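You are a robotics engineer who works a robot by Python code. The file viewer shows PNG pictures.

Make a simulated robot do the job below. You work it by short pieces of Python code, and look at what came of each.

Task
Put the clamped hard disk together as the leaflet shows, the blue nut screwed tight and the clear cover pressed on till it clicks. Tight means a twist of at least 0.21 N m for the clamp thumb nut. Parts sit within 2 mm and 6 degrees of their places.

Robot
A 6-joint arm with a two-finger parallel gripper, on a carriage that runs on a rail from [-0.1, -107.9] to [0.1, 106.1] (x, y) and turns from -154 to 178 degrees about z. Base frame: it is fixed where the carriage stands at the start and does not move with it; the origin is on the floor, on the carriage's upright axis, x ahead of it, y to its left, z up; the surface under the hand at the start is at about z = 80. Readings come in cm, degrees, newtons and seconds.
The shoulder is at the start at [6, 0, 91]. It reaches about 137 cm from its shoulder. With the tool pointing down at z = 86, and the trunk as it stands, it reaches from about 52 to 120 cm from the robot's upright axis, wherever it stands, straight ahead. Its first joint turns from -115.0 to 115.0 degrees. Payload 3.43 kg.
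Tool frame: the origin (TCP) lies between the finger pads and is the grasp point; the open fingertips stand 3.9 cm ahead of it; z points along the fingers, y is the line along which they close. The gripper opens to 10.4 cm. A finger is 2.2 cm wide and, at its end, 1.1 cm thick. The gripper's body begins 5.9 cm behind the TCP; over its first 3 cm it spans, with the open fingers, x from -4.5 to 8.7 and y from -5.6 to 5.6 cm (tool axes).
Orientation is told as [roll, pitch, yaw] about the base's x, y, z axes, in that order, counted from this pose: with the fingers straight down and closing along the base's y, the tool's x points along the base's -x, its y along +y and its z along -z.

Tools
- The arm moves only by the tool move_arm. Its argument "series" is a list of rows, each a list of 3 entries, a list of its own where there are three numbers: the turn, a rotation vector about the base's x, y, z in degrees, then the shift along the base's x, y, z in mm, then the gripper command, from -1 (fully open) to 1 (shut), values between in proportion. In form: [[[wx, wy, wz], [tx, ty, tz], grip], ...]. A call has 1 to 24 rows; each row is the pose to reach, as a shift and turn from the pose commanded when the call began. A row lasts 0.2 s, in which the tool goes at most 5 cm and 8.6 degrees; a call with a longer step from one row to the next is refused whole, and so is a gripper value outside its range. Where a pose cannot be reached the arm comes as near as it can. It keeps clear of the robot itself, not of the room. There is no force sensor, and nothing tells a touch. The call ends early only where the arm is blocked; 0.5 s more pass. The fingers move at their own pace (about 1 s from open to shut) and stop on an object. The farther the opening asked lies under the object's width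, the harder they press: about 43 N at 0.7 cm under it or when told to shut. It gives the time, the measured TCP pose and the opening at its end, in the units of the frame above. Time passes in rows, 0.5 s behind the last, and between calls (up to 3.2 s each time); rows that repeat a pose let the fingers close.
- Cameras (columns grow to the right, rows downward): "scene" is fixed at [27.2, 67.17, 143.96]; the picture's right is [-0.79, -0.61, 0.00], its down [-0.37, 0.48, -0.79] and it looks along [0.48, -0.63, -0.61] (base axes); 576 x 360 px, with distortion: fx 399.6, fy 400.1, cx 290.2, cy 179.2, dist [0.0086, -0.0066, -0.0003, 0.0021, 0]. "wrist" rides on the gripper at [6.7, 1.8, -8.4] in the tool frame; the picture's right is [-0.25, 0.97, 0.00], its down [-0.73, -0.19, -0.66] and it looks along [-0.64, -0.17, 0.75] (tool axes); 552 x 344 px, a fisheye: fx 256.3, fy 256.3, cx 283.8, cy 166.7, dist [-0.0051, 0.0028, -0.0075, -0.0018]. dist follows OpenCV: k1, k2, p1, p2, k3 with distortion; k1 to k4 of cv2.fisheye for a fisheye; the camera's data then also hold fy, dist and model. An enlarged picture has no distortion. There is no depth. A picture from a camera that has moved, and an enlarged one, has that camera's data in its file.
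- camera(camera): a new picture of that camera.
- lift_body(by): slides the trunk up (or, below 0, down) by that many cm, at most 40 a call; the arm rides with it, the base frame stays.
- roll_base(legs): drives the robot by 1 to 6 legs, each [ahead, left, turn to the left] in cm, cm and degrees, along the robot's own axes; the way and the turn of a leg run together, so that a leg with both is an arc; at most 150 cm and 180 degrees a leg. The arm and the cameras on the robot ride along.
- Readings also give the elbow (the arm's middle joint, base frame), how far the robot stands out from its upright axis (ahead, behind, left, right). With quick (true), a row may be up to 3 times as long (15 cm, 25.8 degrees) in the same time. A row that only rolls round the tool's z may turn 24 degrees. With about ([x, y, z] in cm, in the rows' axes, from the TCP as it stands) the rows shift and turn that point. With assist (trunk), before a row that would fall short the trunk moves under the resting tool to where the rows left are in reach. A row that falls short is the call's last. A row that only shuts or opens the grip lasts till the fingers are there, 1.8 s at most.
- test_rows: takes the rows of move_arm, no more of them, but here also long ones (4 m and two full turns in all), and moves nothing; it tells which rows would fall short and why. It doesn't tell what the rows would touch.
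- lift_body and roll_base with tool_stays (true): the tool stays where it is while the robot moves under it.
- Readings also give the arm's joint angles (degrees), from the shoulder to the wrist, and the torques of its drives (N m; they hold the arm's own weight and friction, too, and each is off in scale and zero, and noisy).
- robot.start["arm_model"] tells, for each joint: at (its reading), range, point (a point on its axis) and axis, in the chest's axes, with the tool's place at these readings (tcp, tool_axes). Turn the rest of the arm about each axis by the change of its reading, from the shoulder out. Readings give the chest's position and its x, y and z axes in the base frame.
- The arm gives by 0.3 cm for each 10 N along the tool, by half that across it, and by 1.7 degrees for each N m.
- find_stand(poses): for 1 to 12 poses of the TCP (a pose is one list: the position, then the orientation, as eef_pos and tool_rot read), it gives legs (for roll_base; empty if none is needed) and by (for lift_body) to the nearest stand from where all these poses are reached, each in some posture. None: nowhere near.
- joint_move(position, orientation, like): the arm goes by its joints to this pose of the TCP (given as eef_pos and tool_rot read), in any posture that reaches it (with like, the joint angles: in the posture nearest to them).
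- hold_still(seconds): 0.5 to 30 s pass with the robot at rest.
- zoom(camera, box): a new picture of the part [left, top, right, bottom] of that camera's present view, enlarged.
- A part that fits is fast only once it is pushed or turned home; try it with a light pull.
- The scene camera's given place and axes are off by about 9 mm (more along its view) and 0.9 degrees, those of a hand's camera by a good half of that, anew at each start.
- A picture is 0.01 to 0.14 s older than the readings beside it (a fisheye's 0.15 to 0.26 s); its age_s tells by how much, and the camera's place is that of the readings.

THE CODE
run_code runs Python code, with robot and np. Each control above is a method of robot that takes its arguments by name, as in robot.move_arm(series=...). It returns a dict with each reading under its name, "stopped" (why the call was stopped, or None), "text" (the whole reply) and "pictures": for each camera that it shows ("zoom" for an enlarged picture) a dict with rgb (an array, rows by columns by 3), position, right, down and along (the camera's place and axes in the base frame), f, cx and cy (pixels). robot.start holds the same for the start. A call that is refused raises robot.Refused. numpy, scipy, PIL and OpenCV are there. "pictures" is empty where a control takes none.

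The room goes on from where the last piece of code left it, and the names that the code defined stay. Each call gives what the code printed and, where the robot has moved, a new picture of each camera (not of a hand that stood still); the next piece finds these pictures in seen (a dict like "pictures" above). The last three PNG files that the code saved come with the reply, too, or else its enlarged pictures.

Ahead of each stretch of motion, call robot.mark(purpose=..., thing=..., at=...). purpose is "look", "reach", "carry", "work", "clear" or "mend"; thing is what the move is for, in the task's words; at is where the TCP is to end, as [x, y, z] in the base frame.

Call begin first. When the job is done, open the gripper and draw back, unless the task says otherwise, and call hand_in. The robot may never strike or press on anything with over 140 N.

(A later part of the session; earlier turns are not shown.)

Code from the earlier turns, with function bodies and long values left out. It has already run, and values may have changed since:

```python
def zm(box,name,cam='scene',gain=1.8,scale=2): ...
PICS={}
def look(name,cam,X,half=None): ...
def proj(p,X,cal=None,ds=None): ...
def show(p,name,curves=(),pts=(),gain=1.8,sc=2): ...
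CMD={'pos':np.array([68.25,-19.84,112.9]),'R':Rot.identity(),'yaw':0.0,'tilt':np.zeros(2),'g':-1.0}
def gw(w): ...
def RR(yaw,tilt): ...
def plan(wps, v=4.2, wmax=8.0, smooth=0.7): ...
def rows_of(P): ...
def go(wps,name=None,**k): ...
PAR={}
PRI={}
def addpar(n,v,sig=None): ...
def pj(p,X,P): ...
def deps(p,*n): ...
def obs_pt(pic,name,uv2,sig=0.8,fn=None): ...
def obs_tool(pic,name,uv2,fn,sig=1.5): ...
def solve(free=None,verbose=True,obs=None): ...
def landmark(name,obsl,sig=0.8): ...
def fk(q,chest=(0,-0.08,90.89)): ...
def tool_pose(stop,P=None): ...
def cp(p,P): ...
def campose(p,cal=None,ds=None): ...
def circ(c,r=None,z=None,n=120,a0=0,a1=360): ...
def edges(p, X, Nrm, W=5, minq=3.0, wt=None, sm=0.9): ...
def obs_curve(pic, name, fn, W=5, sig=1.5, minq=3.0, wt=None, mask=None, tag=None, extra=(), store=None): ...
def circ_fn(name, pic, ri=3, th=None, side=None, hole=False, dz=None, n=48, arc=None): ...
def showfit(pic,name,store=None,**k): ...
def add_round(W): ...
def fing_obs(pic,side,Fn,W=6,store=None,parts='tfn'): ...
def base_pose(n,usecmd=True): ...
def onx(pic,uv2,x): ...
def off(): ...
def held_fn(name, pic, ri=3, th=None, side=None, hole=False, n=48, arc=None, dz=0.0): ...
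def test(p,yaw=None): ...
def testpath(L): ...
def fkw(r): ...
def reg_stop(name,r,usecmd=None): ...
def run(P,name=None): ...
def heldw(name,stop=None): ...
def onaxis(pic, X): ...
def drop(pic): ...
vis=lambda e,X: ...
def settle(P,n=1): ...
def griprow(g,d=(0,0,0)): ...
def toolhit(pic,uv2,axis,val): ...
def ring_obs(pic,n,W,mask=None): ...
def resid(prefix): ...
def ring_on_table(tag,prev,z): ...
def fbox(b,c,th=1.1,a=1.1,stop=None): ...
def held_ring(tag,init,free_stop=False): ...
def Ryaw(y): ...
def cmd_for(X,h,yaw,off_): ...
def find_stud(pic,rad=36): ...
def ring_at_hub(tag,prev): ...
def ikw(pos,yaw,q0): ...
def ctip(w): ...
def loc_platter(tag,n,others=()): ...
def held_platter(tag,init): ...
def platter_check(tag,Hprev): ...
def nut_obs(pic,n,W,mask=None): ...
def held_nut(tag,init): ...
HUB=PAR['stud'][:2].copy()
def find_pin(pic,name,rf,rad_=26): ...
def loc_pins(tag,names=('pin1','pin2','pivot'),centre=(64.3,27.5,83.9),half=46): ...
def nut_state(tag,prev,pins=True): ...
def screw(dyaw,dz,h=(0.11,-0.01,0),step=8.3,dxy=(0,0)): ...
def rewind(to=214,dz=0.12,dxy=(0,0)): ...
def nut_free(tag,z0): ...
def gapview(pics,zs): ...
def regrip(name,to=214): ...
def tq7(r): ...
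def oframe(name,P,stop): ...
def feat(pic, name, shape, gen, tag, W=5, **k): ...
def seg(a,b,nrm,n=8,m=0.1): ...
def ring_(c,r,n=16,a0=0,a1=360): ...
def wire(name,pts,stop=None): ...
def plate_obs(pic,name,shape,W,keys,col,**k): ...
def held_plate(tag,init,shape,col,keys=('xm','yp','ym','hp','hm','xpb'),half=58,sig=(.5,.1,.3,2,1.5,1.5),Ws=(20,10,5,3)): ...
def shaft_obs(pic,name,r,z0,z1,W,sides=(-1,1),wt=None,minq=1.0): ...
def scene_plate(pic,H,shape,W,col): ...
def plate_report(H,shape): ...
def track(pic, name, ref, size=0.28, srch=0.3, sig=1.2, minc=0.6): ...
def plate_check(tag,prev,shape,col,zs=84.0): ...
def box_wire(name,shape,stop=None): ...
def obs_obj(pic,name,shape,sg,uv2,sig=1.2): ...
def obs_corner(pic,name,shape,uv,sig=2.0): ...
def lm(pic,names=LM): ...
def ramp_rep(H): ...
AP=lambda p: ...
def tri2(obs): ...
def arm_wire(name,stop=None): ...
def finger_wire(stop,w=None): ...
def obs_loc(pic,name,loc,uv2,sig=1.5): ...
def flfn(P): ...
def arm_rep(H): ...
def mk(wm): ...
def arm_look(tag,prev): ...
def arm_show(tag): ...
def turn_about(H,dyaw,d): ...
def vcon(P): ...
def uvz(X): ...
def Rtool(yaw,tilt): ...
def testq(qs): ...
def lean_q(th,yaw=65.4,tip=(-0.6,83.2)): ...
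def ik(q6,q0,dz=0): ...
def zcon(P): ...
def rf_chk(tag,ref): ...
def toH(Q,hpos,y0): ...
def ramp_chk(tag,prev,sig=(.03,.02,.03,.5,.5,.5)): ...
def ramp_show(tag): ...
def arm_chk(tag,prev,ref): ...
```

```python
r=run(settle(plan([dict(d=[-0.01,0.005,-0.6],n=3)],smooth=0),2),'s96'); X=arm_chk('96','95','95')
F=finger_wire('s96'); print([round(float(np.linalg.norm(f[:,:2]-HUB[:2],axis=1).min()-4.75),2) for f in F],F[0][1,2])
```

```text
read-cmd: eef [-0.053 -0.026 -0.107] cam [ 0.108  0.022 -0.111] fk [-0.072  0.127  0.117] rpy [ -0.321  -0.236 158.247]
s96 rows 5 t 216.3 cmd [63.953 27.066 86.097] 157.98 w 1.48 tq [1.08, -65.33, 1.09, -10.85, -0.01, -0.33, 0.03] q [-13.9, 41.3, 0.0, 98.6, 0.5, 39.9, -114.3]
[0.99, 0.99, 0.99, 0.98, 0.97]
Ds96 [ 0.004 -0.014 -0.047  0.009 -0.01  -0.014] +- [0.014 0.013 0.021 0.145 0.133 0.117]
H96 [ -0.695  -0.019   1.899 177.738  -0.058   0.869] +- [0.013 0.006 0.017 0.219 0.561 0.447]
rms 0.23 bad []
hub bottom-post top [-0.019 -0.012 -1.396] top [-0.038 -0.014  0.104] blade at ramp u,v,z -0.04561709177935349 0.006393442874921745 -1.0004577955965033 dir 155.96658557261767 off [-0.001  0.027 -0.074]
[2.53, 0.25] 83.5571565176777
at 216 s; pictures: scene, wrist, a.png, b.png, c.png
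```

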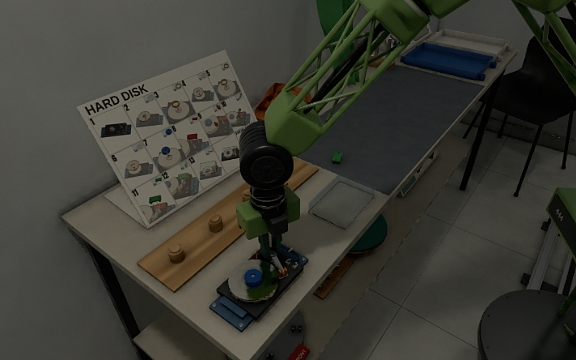

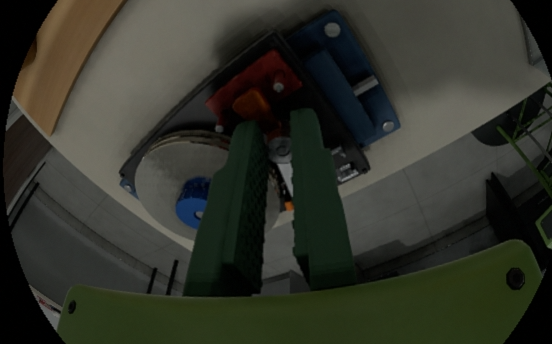

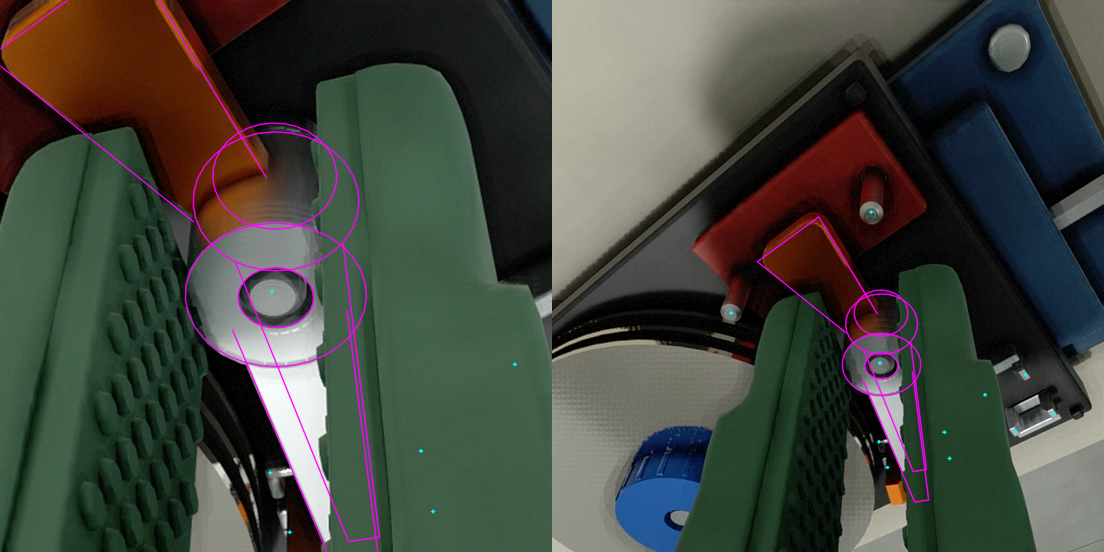

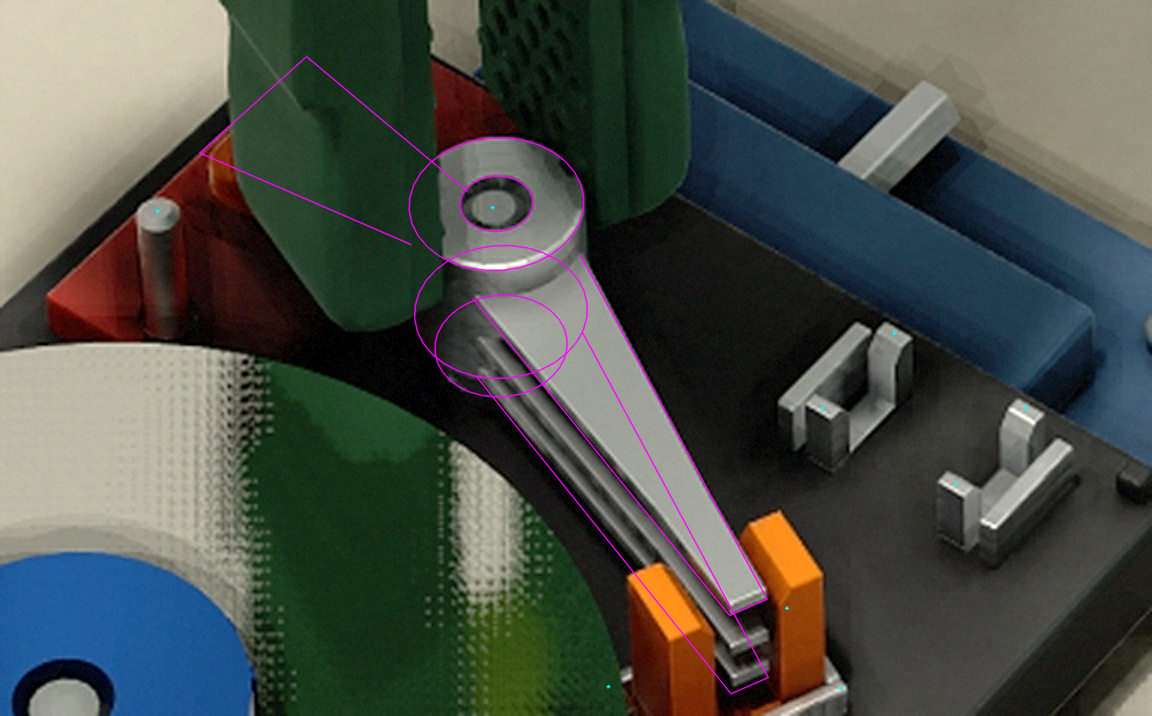

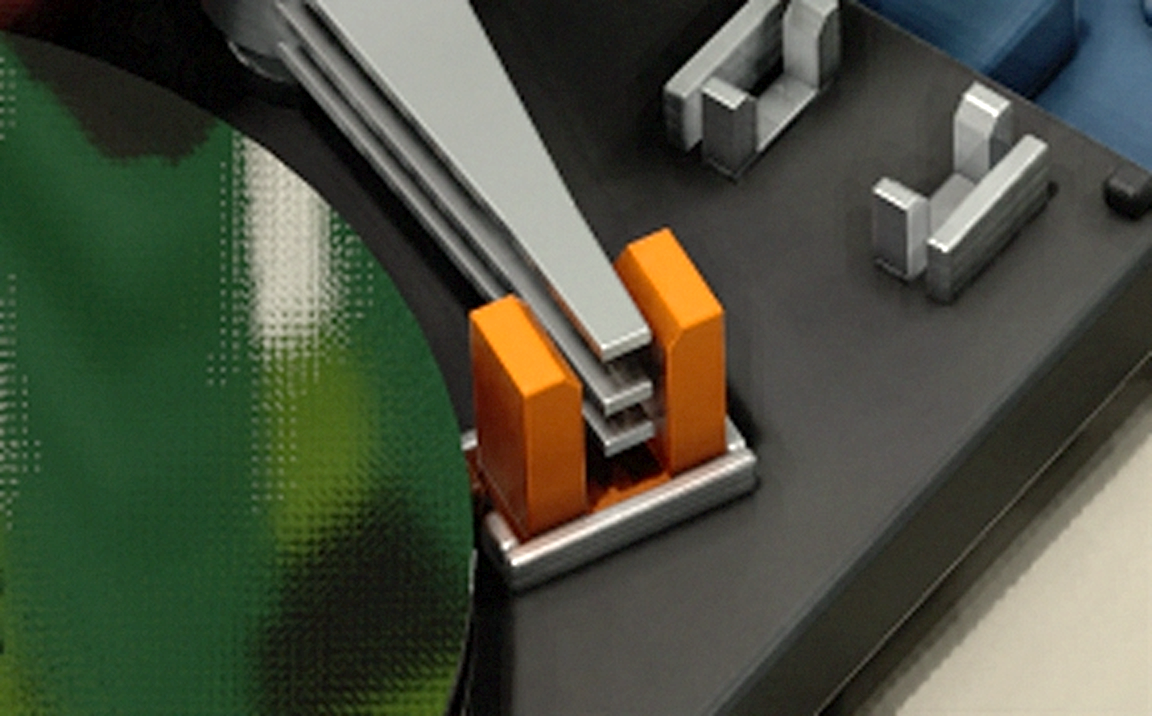

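```python
r=run(settle(plan([dict(d=[0.02,0.01,-0.6],n=3,yaw=CMD['yaw']-0.1)],smooth=0),2),'s97'); X=arm_chk('97','96','96')
```

```text
read-cmd: eef [-0.073 -0.016  0.043] cam [0.073 0.068 0.01 ] fk [-0.166  0.087  0.18 ] rpy [ -0.301  -0.268 158.202]
s97 rows 5 t 217.4 cmd [63.973 27.076 85.497] 157.88 w 1.48 tq [1.06, -64.13, 1.64, -9.38, -0.14, -0.53, 0.1] q [-13.9, 41.6, 0.0, 98.8, 0.6, 39.5, -114.3]
[0.99, 1.0, 0.99, 0.99, 0.98]
Ds97 [ 0.028 -0.012  0.009  0.007 -0.009  0.012] +- [0.014 0.013 0.021 0.146 0.132 0.116]
H97 [ -0.693  -0.02    1.896 177.756  -0.068   0.901] +- [0.013 0.006 0.018 0.24  0.573 0.471]
rms 0.31 bad []
hub bottom-post top [-0.024  0.007 -1.827] top [-0.043  0.005 -0.327] blade at ramp u,v,z -0.03073694647477619 0.018680885868944095 -1.4317433172818994 dir 155.96451399607565 off [-0.027  0.035  0.093]
at 217 s; pictures: scene, wrist, a.png, b.png, c.png
```

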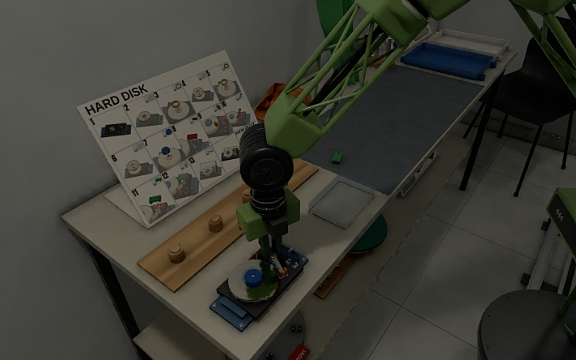

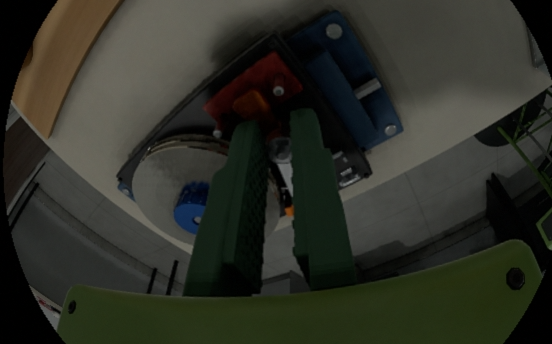

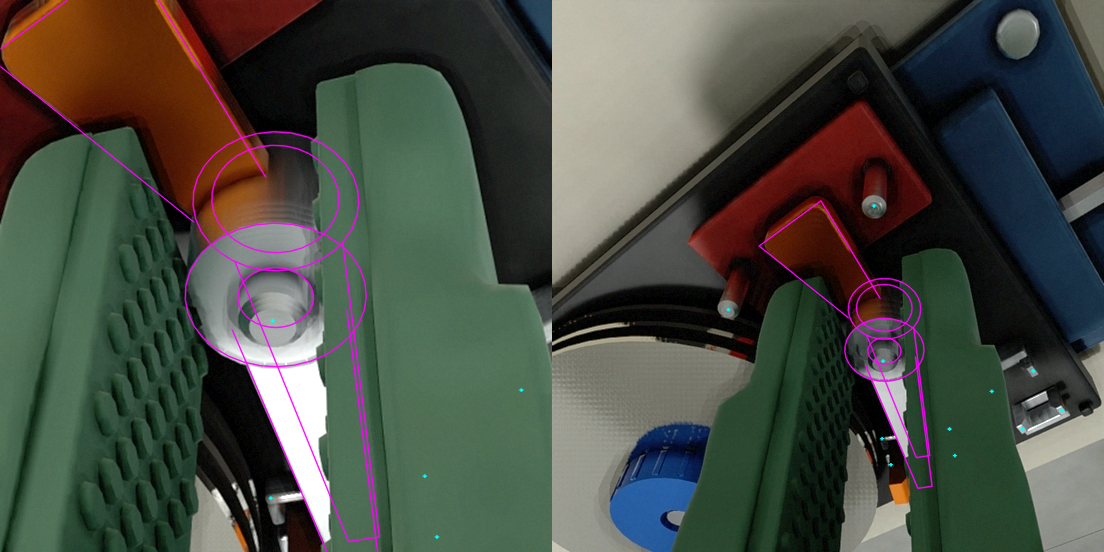

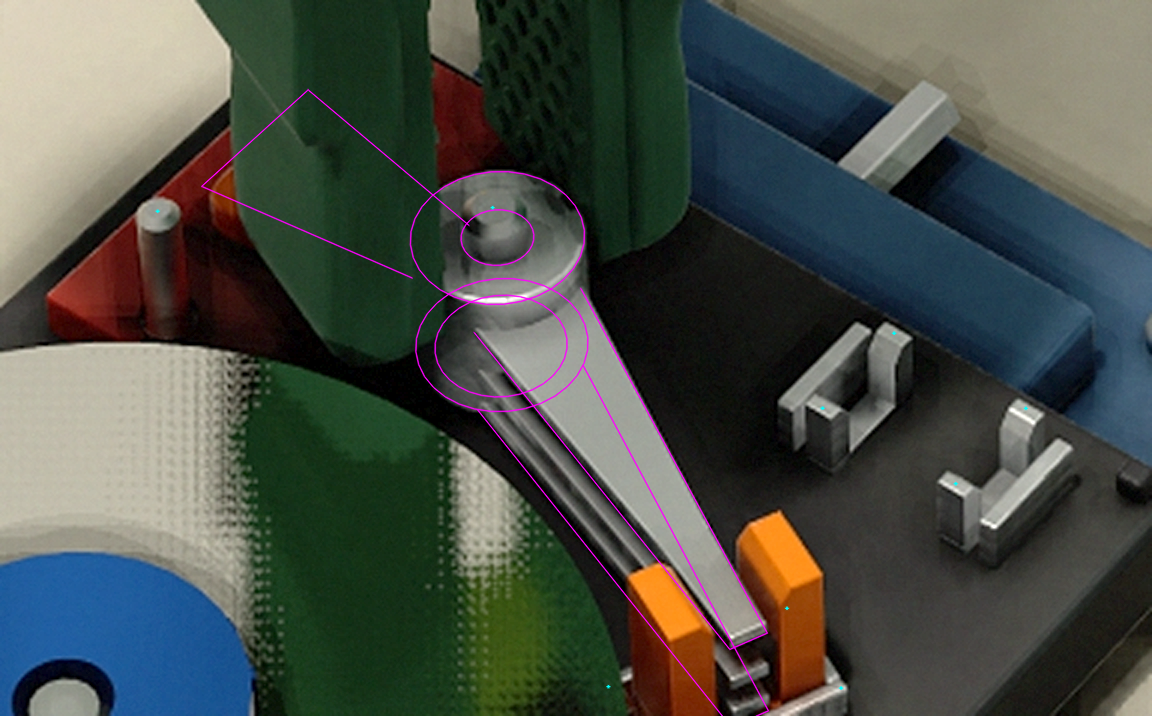

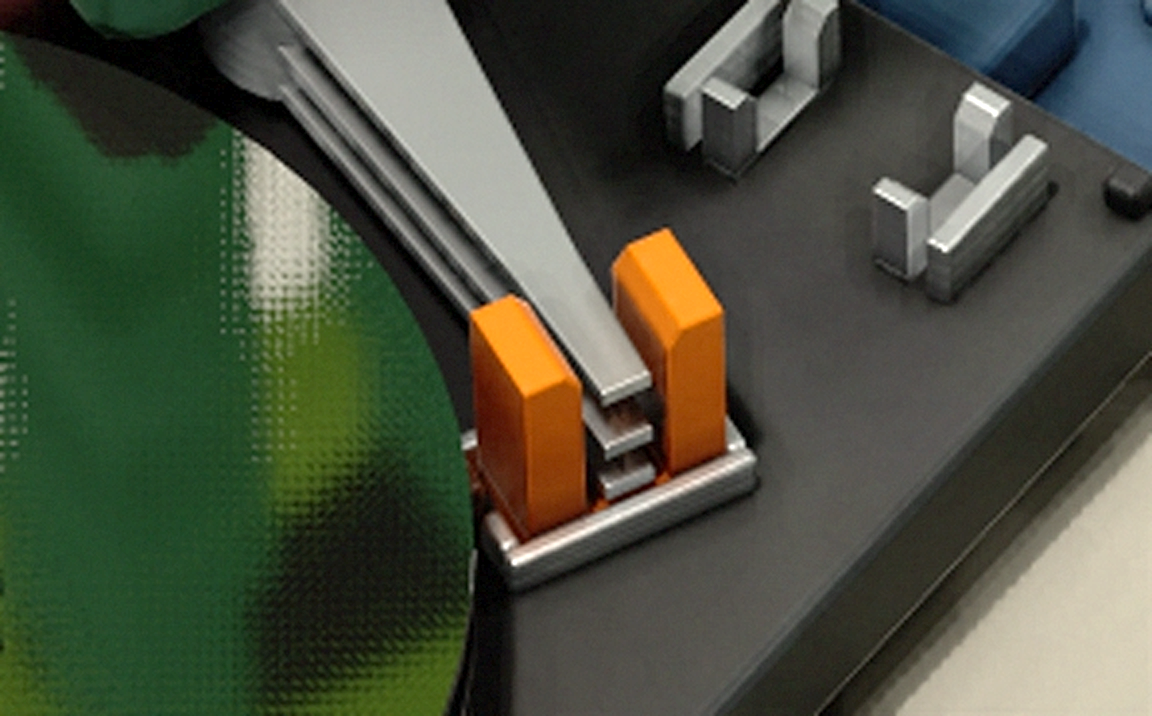

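```python
G0=(PAR['g1']+PAR['g2'])/2; print(PAR['g1'],PAR['g2'])
look('97g','scene',G0,16); show('97g','a.png',gain=2.6,pts=[proj(PICS['97g'],np.array([PAR['g1'],PAR['g2']]))])
best=[]
for p in PICS:
    if PICS[p]['cam']!='wrist': continue
    uv=proj(PICS[p],G0)[0]; H_,W_=PICS[p]['rgb'].shape[:2]; R,t=campose(PICS[p]); dep=(G0-t)@R[:,2]
    if dep>0 and 0<uv[0]<W_ and 0<uv[1]<H_: best.append((PICS[p]['f']/dep,p,t.round(1)))
best.sort(key=lambda x:-x[0]); print(best)
show(best[0][1],'b.png',gain=2.2)
p=zm([146,184,176,214],'c.png',gain=1.8)
```

```text
[ 73.815 -14.942  81.077] [ 72.706 -11.728  81.088]
[(np.float64(47.518424438889745), '0green', array([ 62. , -18. , 120.4])), (np.float64(32.76742471763347), '0tipR', array([ 62. , -18. , 120.4])), (np.float64(30.0678592746341), 'pw1', array([ 62. , -18. , 120.4]))]
at 217 s; pictures: a.png, b.png, c.png
```

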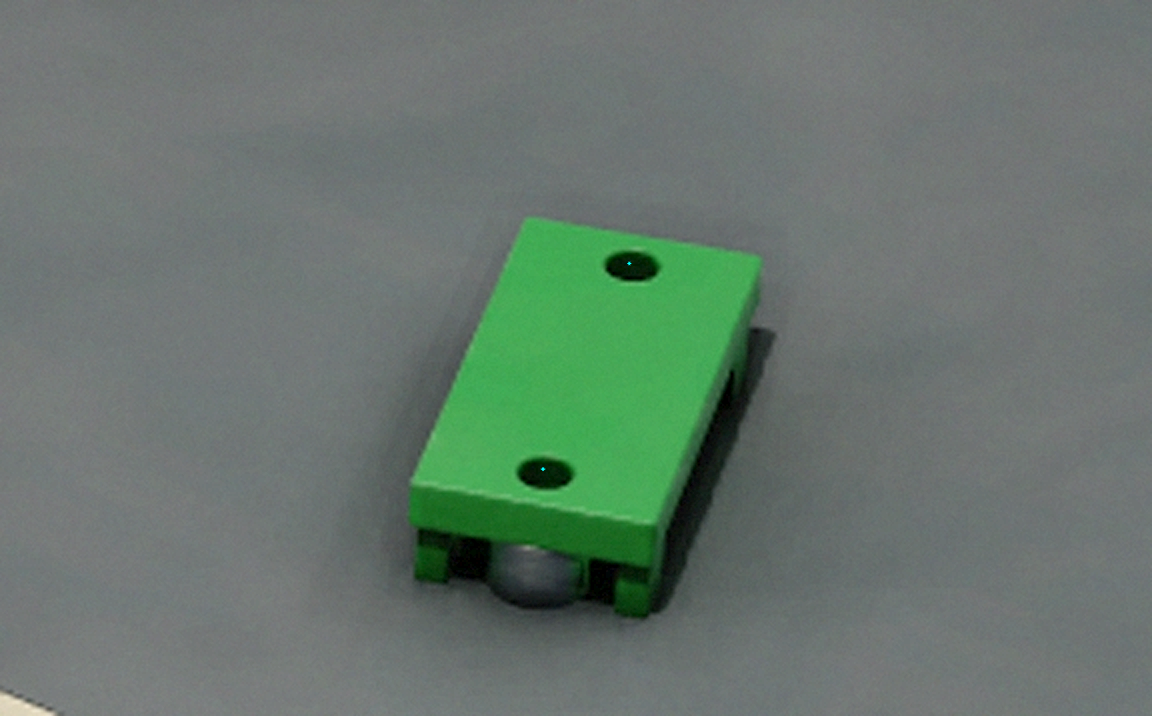

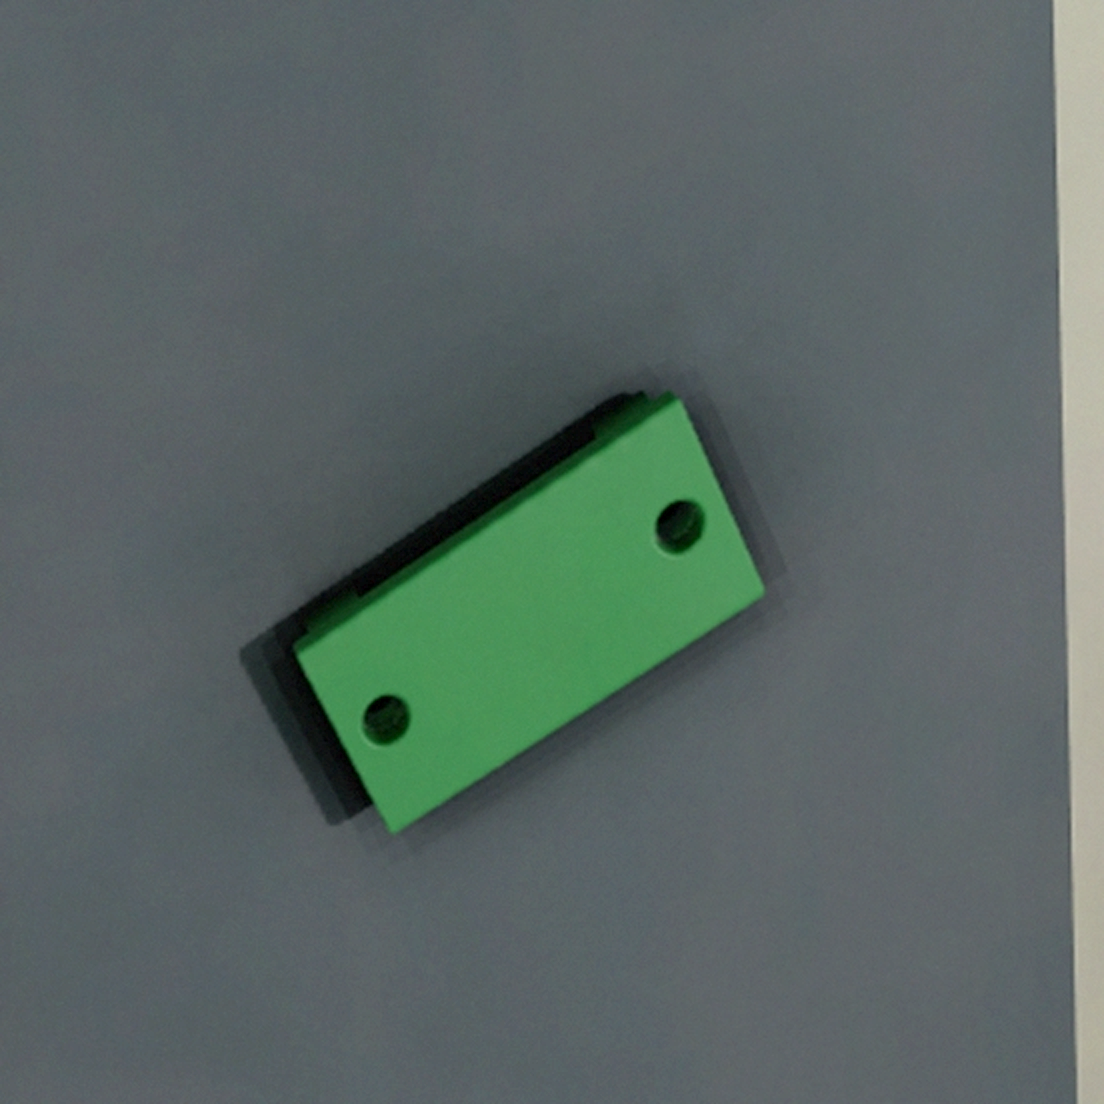

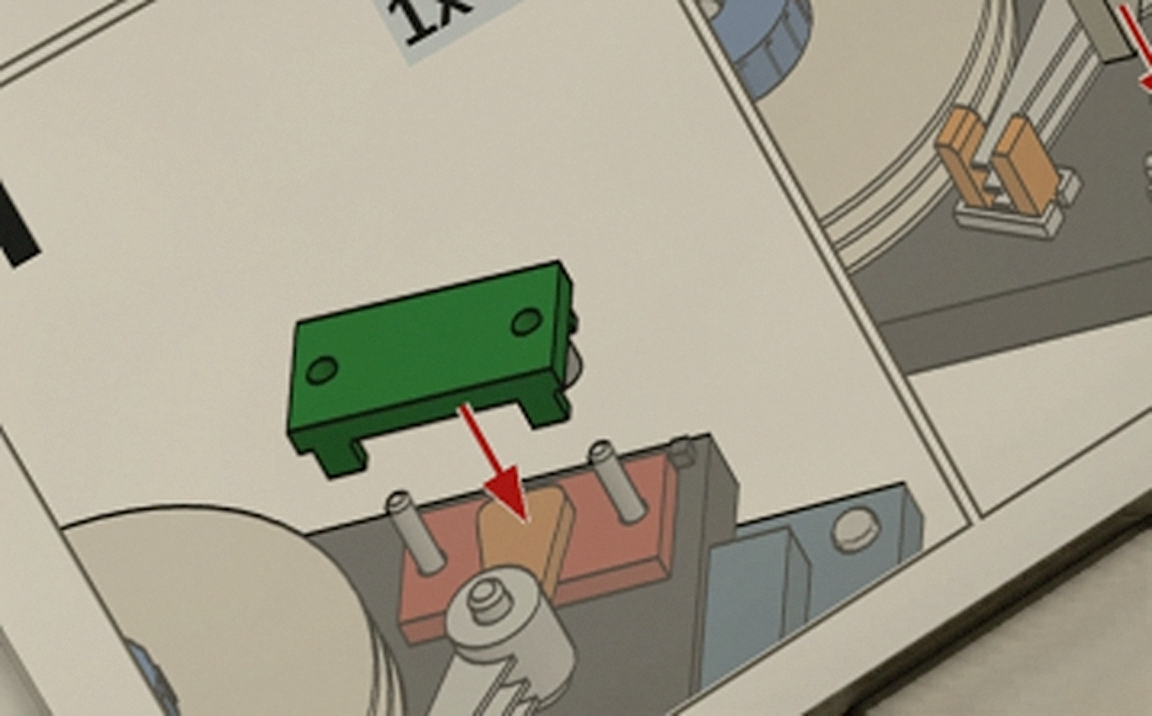

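```python
robot.mark(purpose='clear',thing='actuator arm',at=[64.0,27.0,88.5])
cv_=np.array([-np.sin(np.radians(157.9)),np.cos(np.radians(157.9)),0])
P=np.vstack([griprow(CMD['g'],(0,0,0.12)),griprow(gw(1.55),(0,0,0.14)),griprow(gw(1.85),0.03*cv_+[0,0,0.22]),griprow(gw(1.85),0.03*cv_+[0,0,0.3])])
r=run(P,'s98')
addpar('Sgreen',[2.2,1.1,1.7,0.24,0.44],[.03,.03,.02,.02,.05])
gth=np.degrees(np.arctan2(*(PAR['g1']-PAR['g2'])[1::-1])); addpar('green',[*G0,gth,0,0],[.15,.15,.05,2,.2,.2]); YG=gth+180-0.2
hov=cmd_for(G0+[0,0,0.6],[2.1,0,ctip(3.2)],YG+0.2,np.array([-0.05,0.05,-0.03])); print(hov,YG,test(hov,YG))
look('98r','scene',[61.5,28.2,83],26); show('98r','a.png',gain=2.2)
```

```text
read-cmd: eef [-0.112 -0.078  0.063] cam [-0.022  0.019 -0.101] fk [-0.075 -0.007  0.015] rpy [ -0.324  -0.26  158.187]
s98 rows 4 t 218.7 cmd [63.962 27.048 85.797] 157.88 w 1.82 tq [1.51, -65.84, 0.94, -9.68, -0.23, -0.67, 0.22] q [-13.8, 41.5, 0.0, 98.8, 0.6, 39.6, -114.3]
[ 72.626 -11.4    84.488] 108.83034488081988 every row is in reach
at 219 s; pictures: scene, wrist, a.png
```

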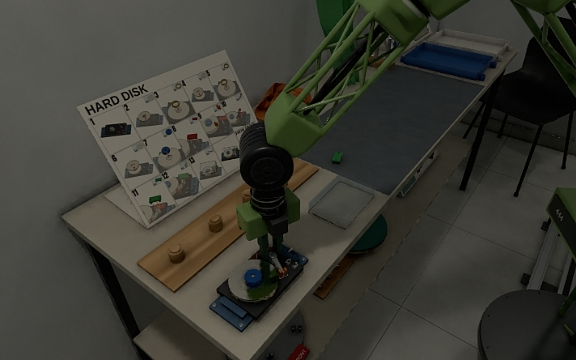

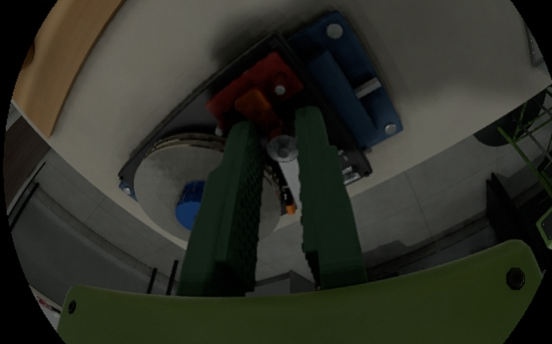

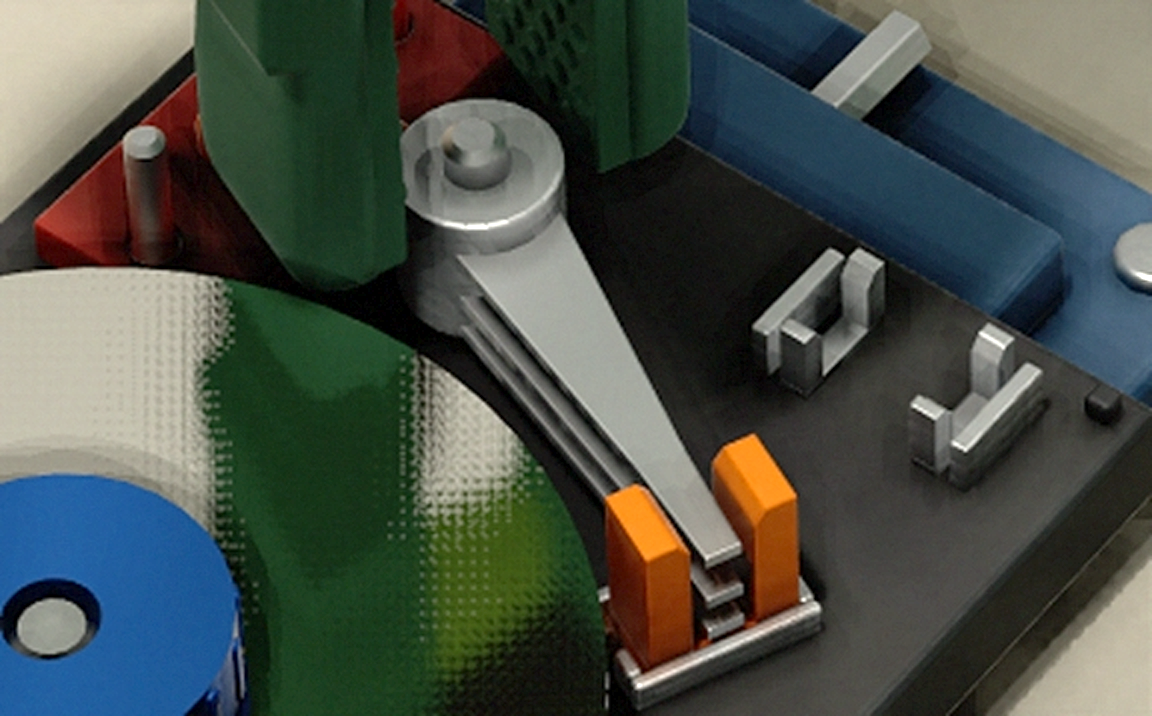

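```python
robot.mark(purpose='reach',thing='green magnet',at=[float(x) for x in hov-[0,0,1.5]])
P=plan([dict(d=[0,0,1.8],v=1.2),dict(d=[0.5,-2.2,1.3],yaw=155,v=3),dict(p=hov+[-0.4,1.6,2.6],yaw=YG,g=gw(3.2),v=4.5),dict(p=hov,v=2)])
print(np.round(P[:,:4],2))
r=run(settle(P,2),'s99')
def plate_wire(name,shape='Sgreen',stop=None):
    s=PAR[shape]; return box_wire_h(name,s[0],s[1],s[4],stop)+[wire(name,ring_([x,0,0],s[3],25,0,375)[0],stop) for x in (s[2],-s[2])]
def box_wire_h(name,a,b,h,stop=None):
    top=[[a,b,0],[a,-b,0],[-a,-b,0],[-a,b,0],[a,b,0]]
    return [wire(name,top,stop),wire(name,[[a,b,0],[a,b,-h],[a,-b,-h],[a,-b,0]],stop),wire(name,[[-a,b,0],[-a,b,-h],[-a,-b,-h],[-a,-b,0]],stop)]
look('99p','wrist',G0,62); look('99z','scene',G0,16); look('99d','scene',[62.5,29,83],36)
show('99p','a.png',curves=plate_wire('green'),gain=2.2); show('99z','b.png',curves=plate_wire('green')+finger_wire('s99'),gain=2.4); show('99d','c.png',gain=2.2)
```

```text
[[ 63.96  27.05  86.1  157.88]
 [ 64.    26.88  87.01 157.66]
 [ 64.28  25.63  88.13 156.02]
 [ 64.98  22.55  88.66 151.93]
 [ 65.92  18.36  88.56 146.35]
 [ 66.89  13.99  88.33 140.54]
 [ 67.87   9.63  88.1  134.72]
 [ 68.85   5.27  87.87 128.91]
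 [ 69.83   0.9   87.65 123.09]
 [ 70.81  -3.46  87.42 117.28]
 [ 71.72  -7.53  87.06 111.98]
 [ 72.32 -10.13  86.09 109.22]
 [ 72.56 -11.14  84.92 108.83]
 [ 72.63 -11.4   84.49 108.83]]
   read-cmd: eef [ 0.044  0.04  -0.078] cam [ 0.25   0.065 -0.095] fk [0.079 0.232 0.1  ] rpy [ -0.023  -0.147 109.248]
s99 rows 16 t 222.1 cmd [ 72.626 -11.4    84.488] 108.83 w 3.18 tq [1.38, -57.56, 1.73, -9.12, -0.22, -0.46, 0.18] q [14.6, 35.9, 0.0, 115.6, 0.3, 28.5, -93.6]
at 222 s; pictures: scene, wrist, a.png, b.png, c.png
```

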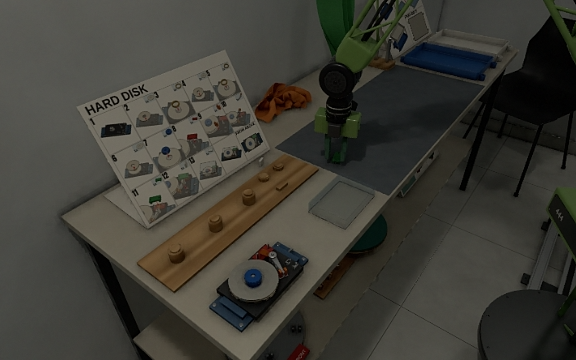

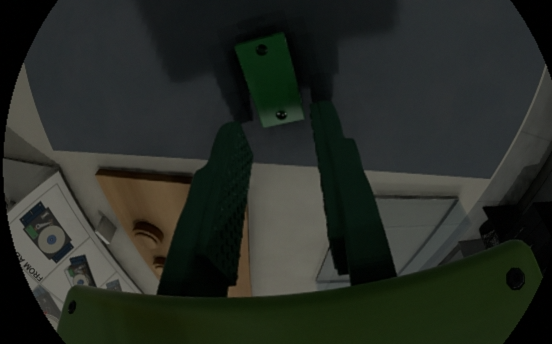

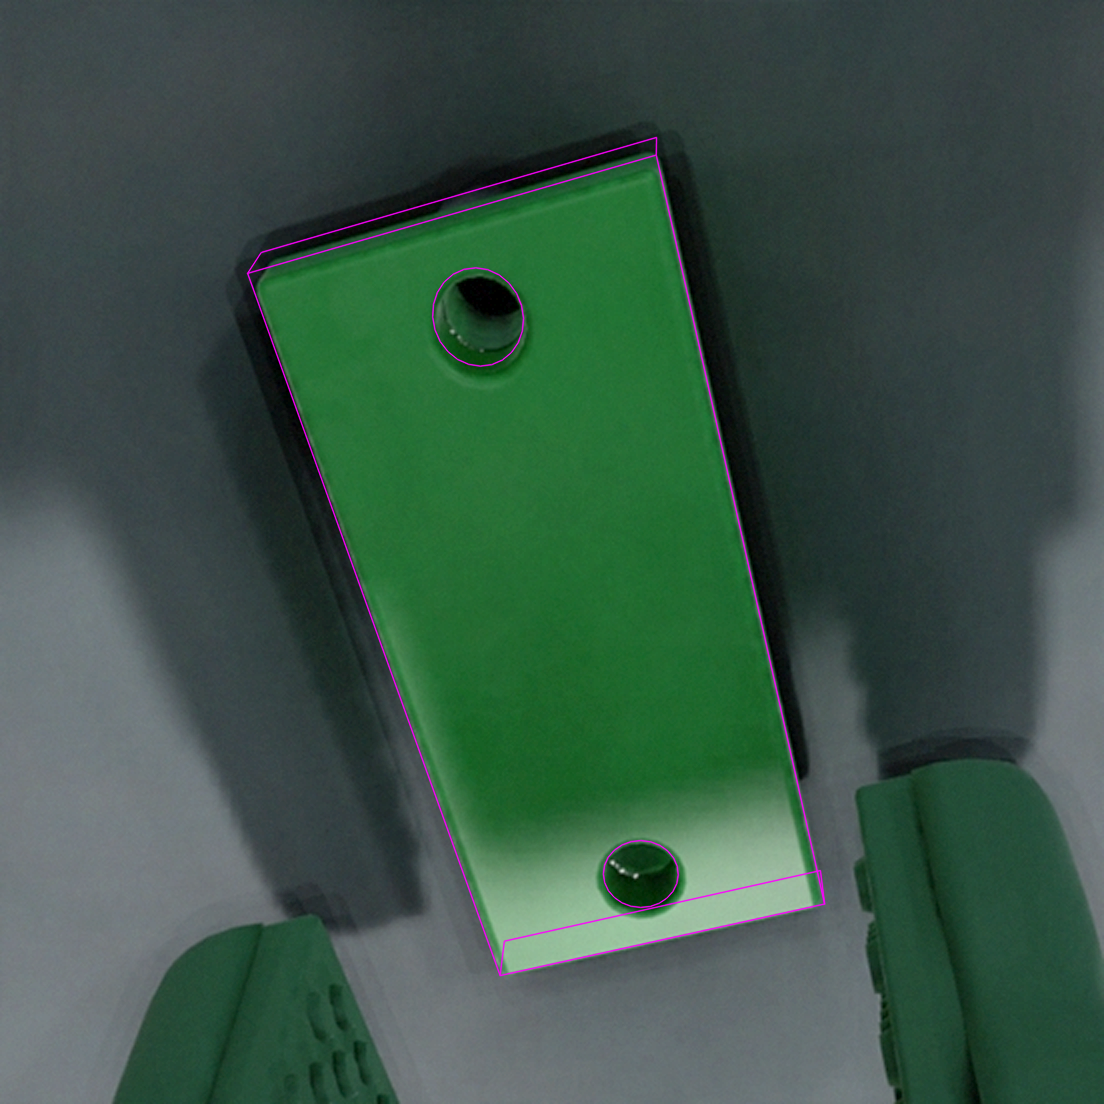

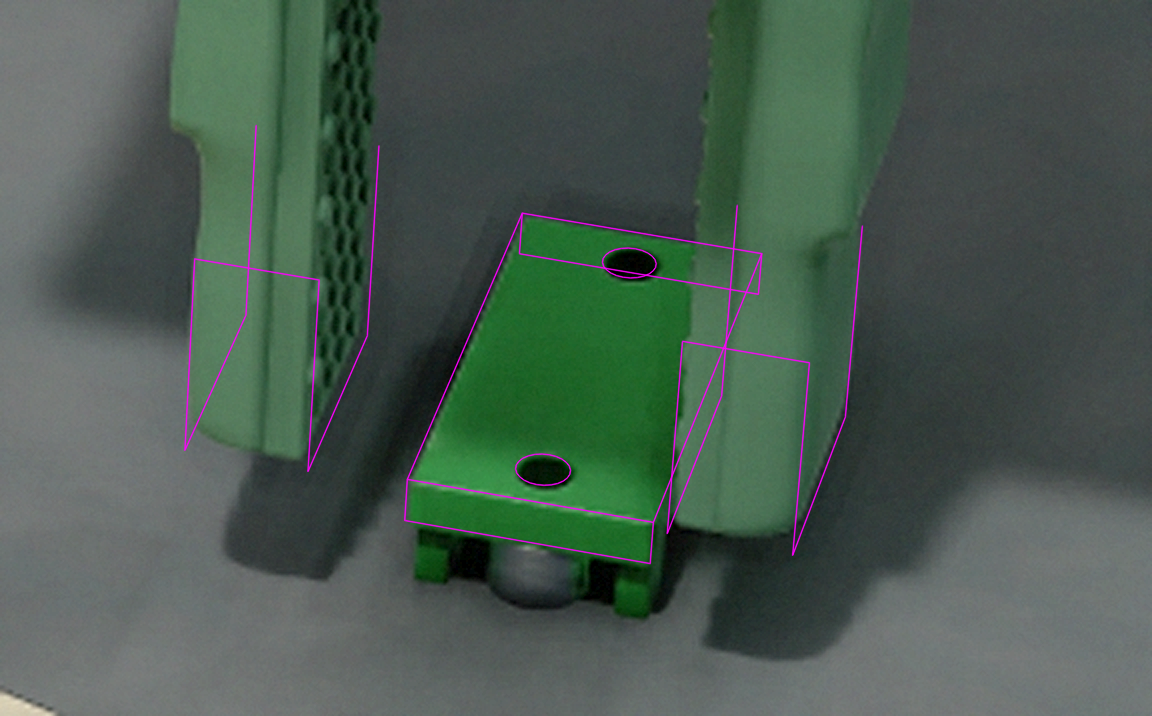

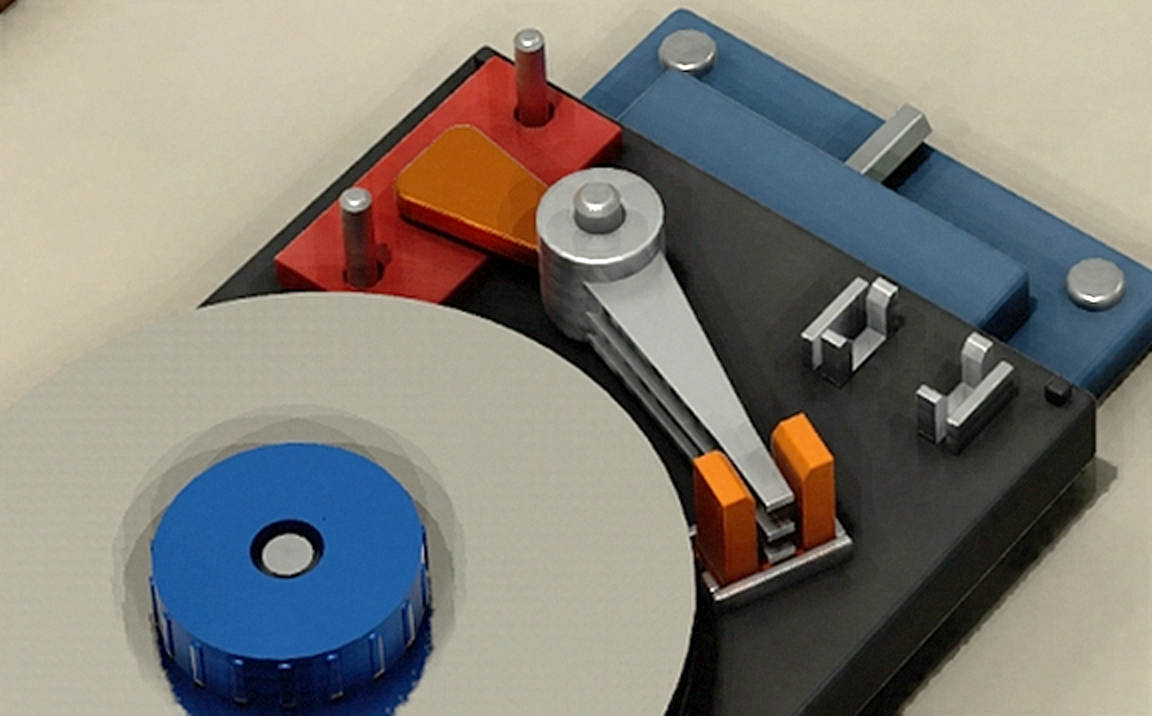

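```python
GRN=(-0.5,1,-0.5)
PRI['Ds99']=(np.zeros(6),np.array([.1]*3+[.12]*3))
for sg,uv in [((1,1,0),(527,218)),((1,-1,0),(762,257)),((-1,1,0),(412,482)),((-1,-1,0),(656,523))]:
    obs_loc('97g','green',np.array(sg)*[2.2,1.1,0],uv,1.2)
for sg,uv in [((1,1,0),(256,287)),((1,-1,0),(657,168)),((-1,1,0),(501,976)),((-1,-1,0),(824,905))]:
    obs_loc('99p','green',np.array(sg)*[2.2,1.1,0],uv,2)
solve(free=['green','Ds99'])
R,t=tool_pose('s99'); Gc=PAR['green'][:3]; print(R.T@(Gc-t),off(),np.degrees(np.arctan2(-R[1,0],-R[0,0])))
show('99p','a.png',curves=plate_wire('green'),gain=2.2)
```

```text
green [ 73.219 -13.329  81.066 -70.922  -0.023   0.074] +- [0.028 0.047 0.036 0.208 0.191 0.172]
Ds99 [-0.025 -0.073  0.088 -0.003  0.005  0.001] +- [0.031 0.051 0.058 0.119 0.119 0.115]
rms 0.53 bad []
[2.03  0.184 3.486] [0.099 0.04  0.07 ] 109.24862587463322
at 222 s; pictures: a.png
```

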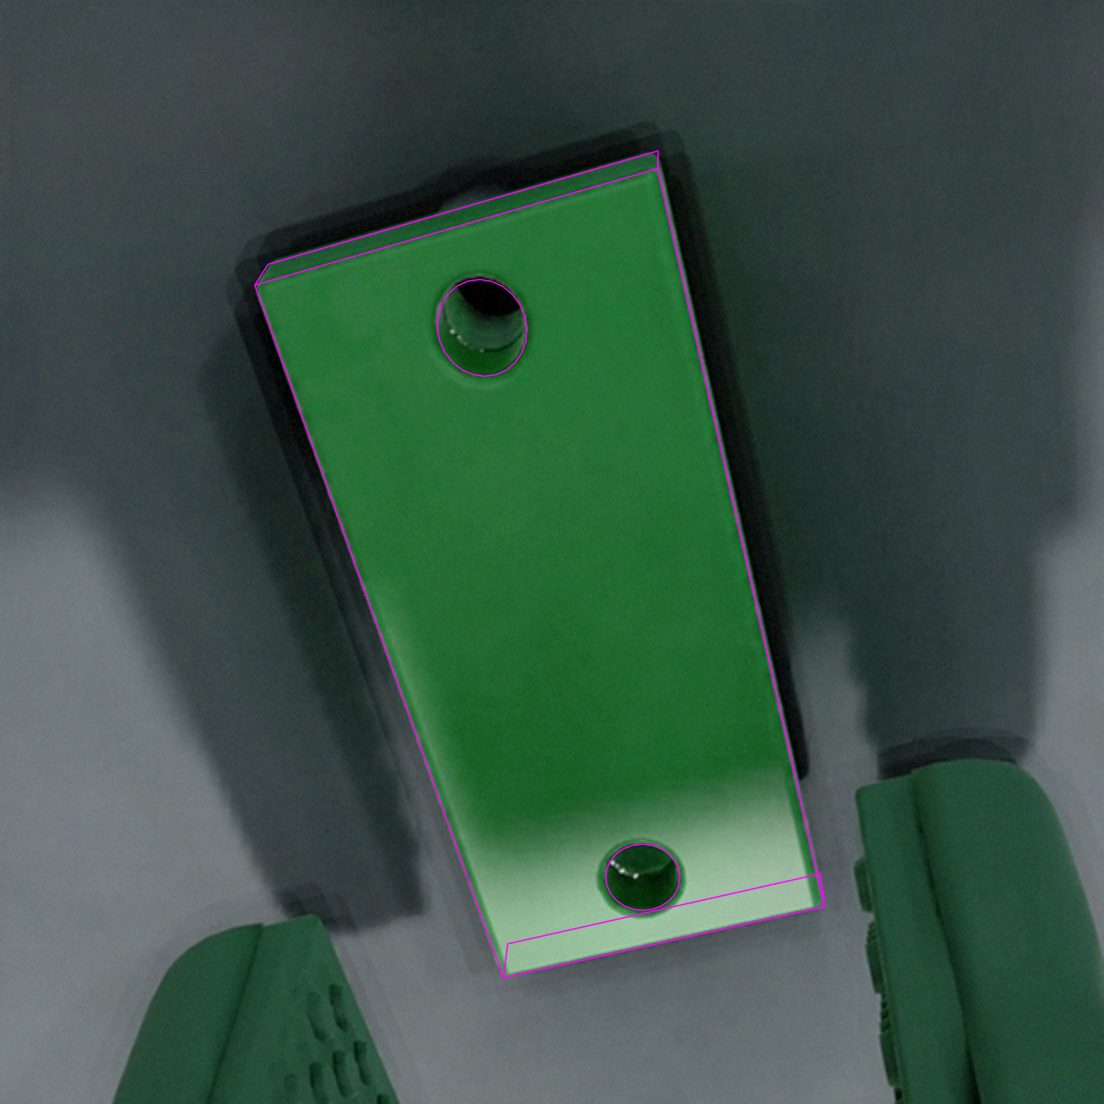

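```python
hh=R.T@(Gc-t); dv=R@(hh-np.array([2.1,-0.015,1.9])); print(dv)
tg=CMD['pos']+dv
P=plan([dict(p=tg+[0,0,0.9],n=1,yaw=CMD['yaw']-0.1),dict(p=tg+[0,0,0.05],n=2),dict(p=tg,g=gw(2.5),n=1),dict(g=gw(1.5),n=1)],smooth=0)
r=run(settle(P,2),'s100')
addpar('H100',[2.1,-0.015,1.9,0,0,0],[.2,.03,.15,1,.7,.7]); PRI['Ds100']=(np.zeros(6),np.array([.1]*3+[.12]*3))
look('100p','wrist',wire('H100',[[0,0,0]])[0],66); look('100z','scene',G0,16)
show('100p','a.png',curves=plate_wire('H100'),gain=2.4); show('100z','b.png',curves=plate_wire('H100')+finger_wire('s100'),gain=2.4)
```

```text
[-0.212  0.004 -1.586]
   read-cmd: eef [ 0.015 -0.025 -0.112] cam [ 0.164  0.02  -0.106] fk [ 0.069  0.041 -0.008] rpy [ -0.034  -0.144 108.7  ]
s100 rows 7 t 224.3 cmd [ 72.415 -11.395  82.902] 108.73 w 2.2 tq [1.79, -57.54, 0.72, -8.01, -0.34, -0.49, 0.27] q [14.7, 37.0, 0.0, 116.4, 0.3, 26.6, -93.1]
at 224 s; pictures: scene, wrist, a.png, b.png
```

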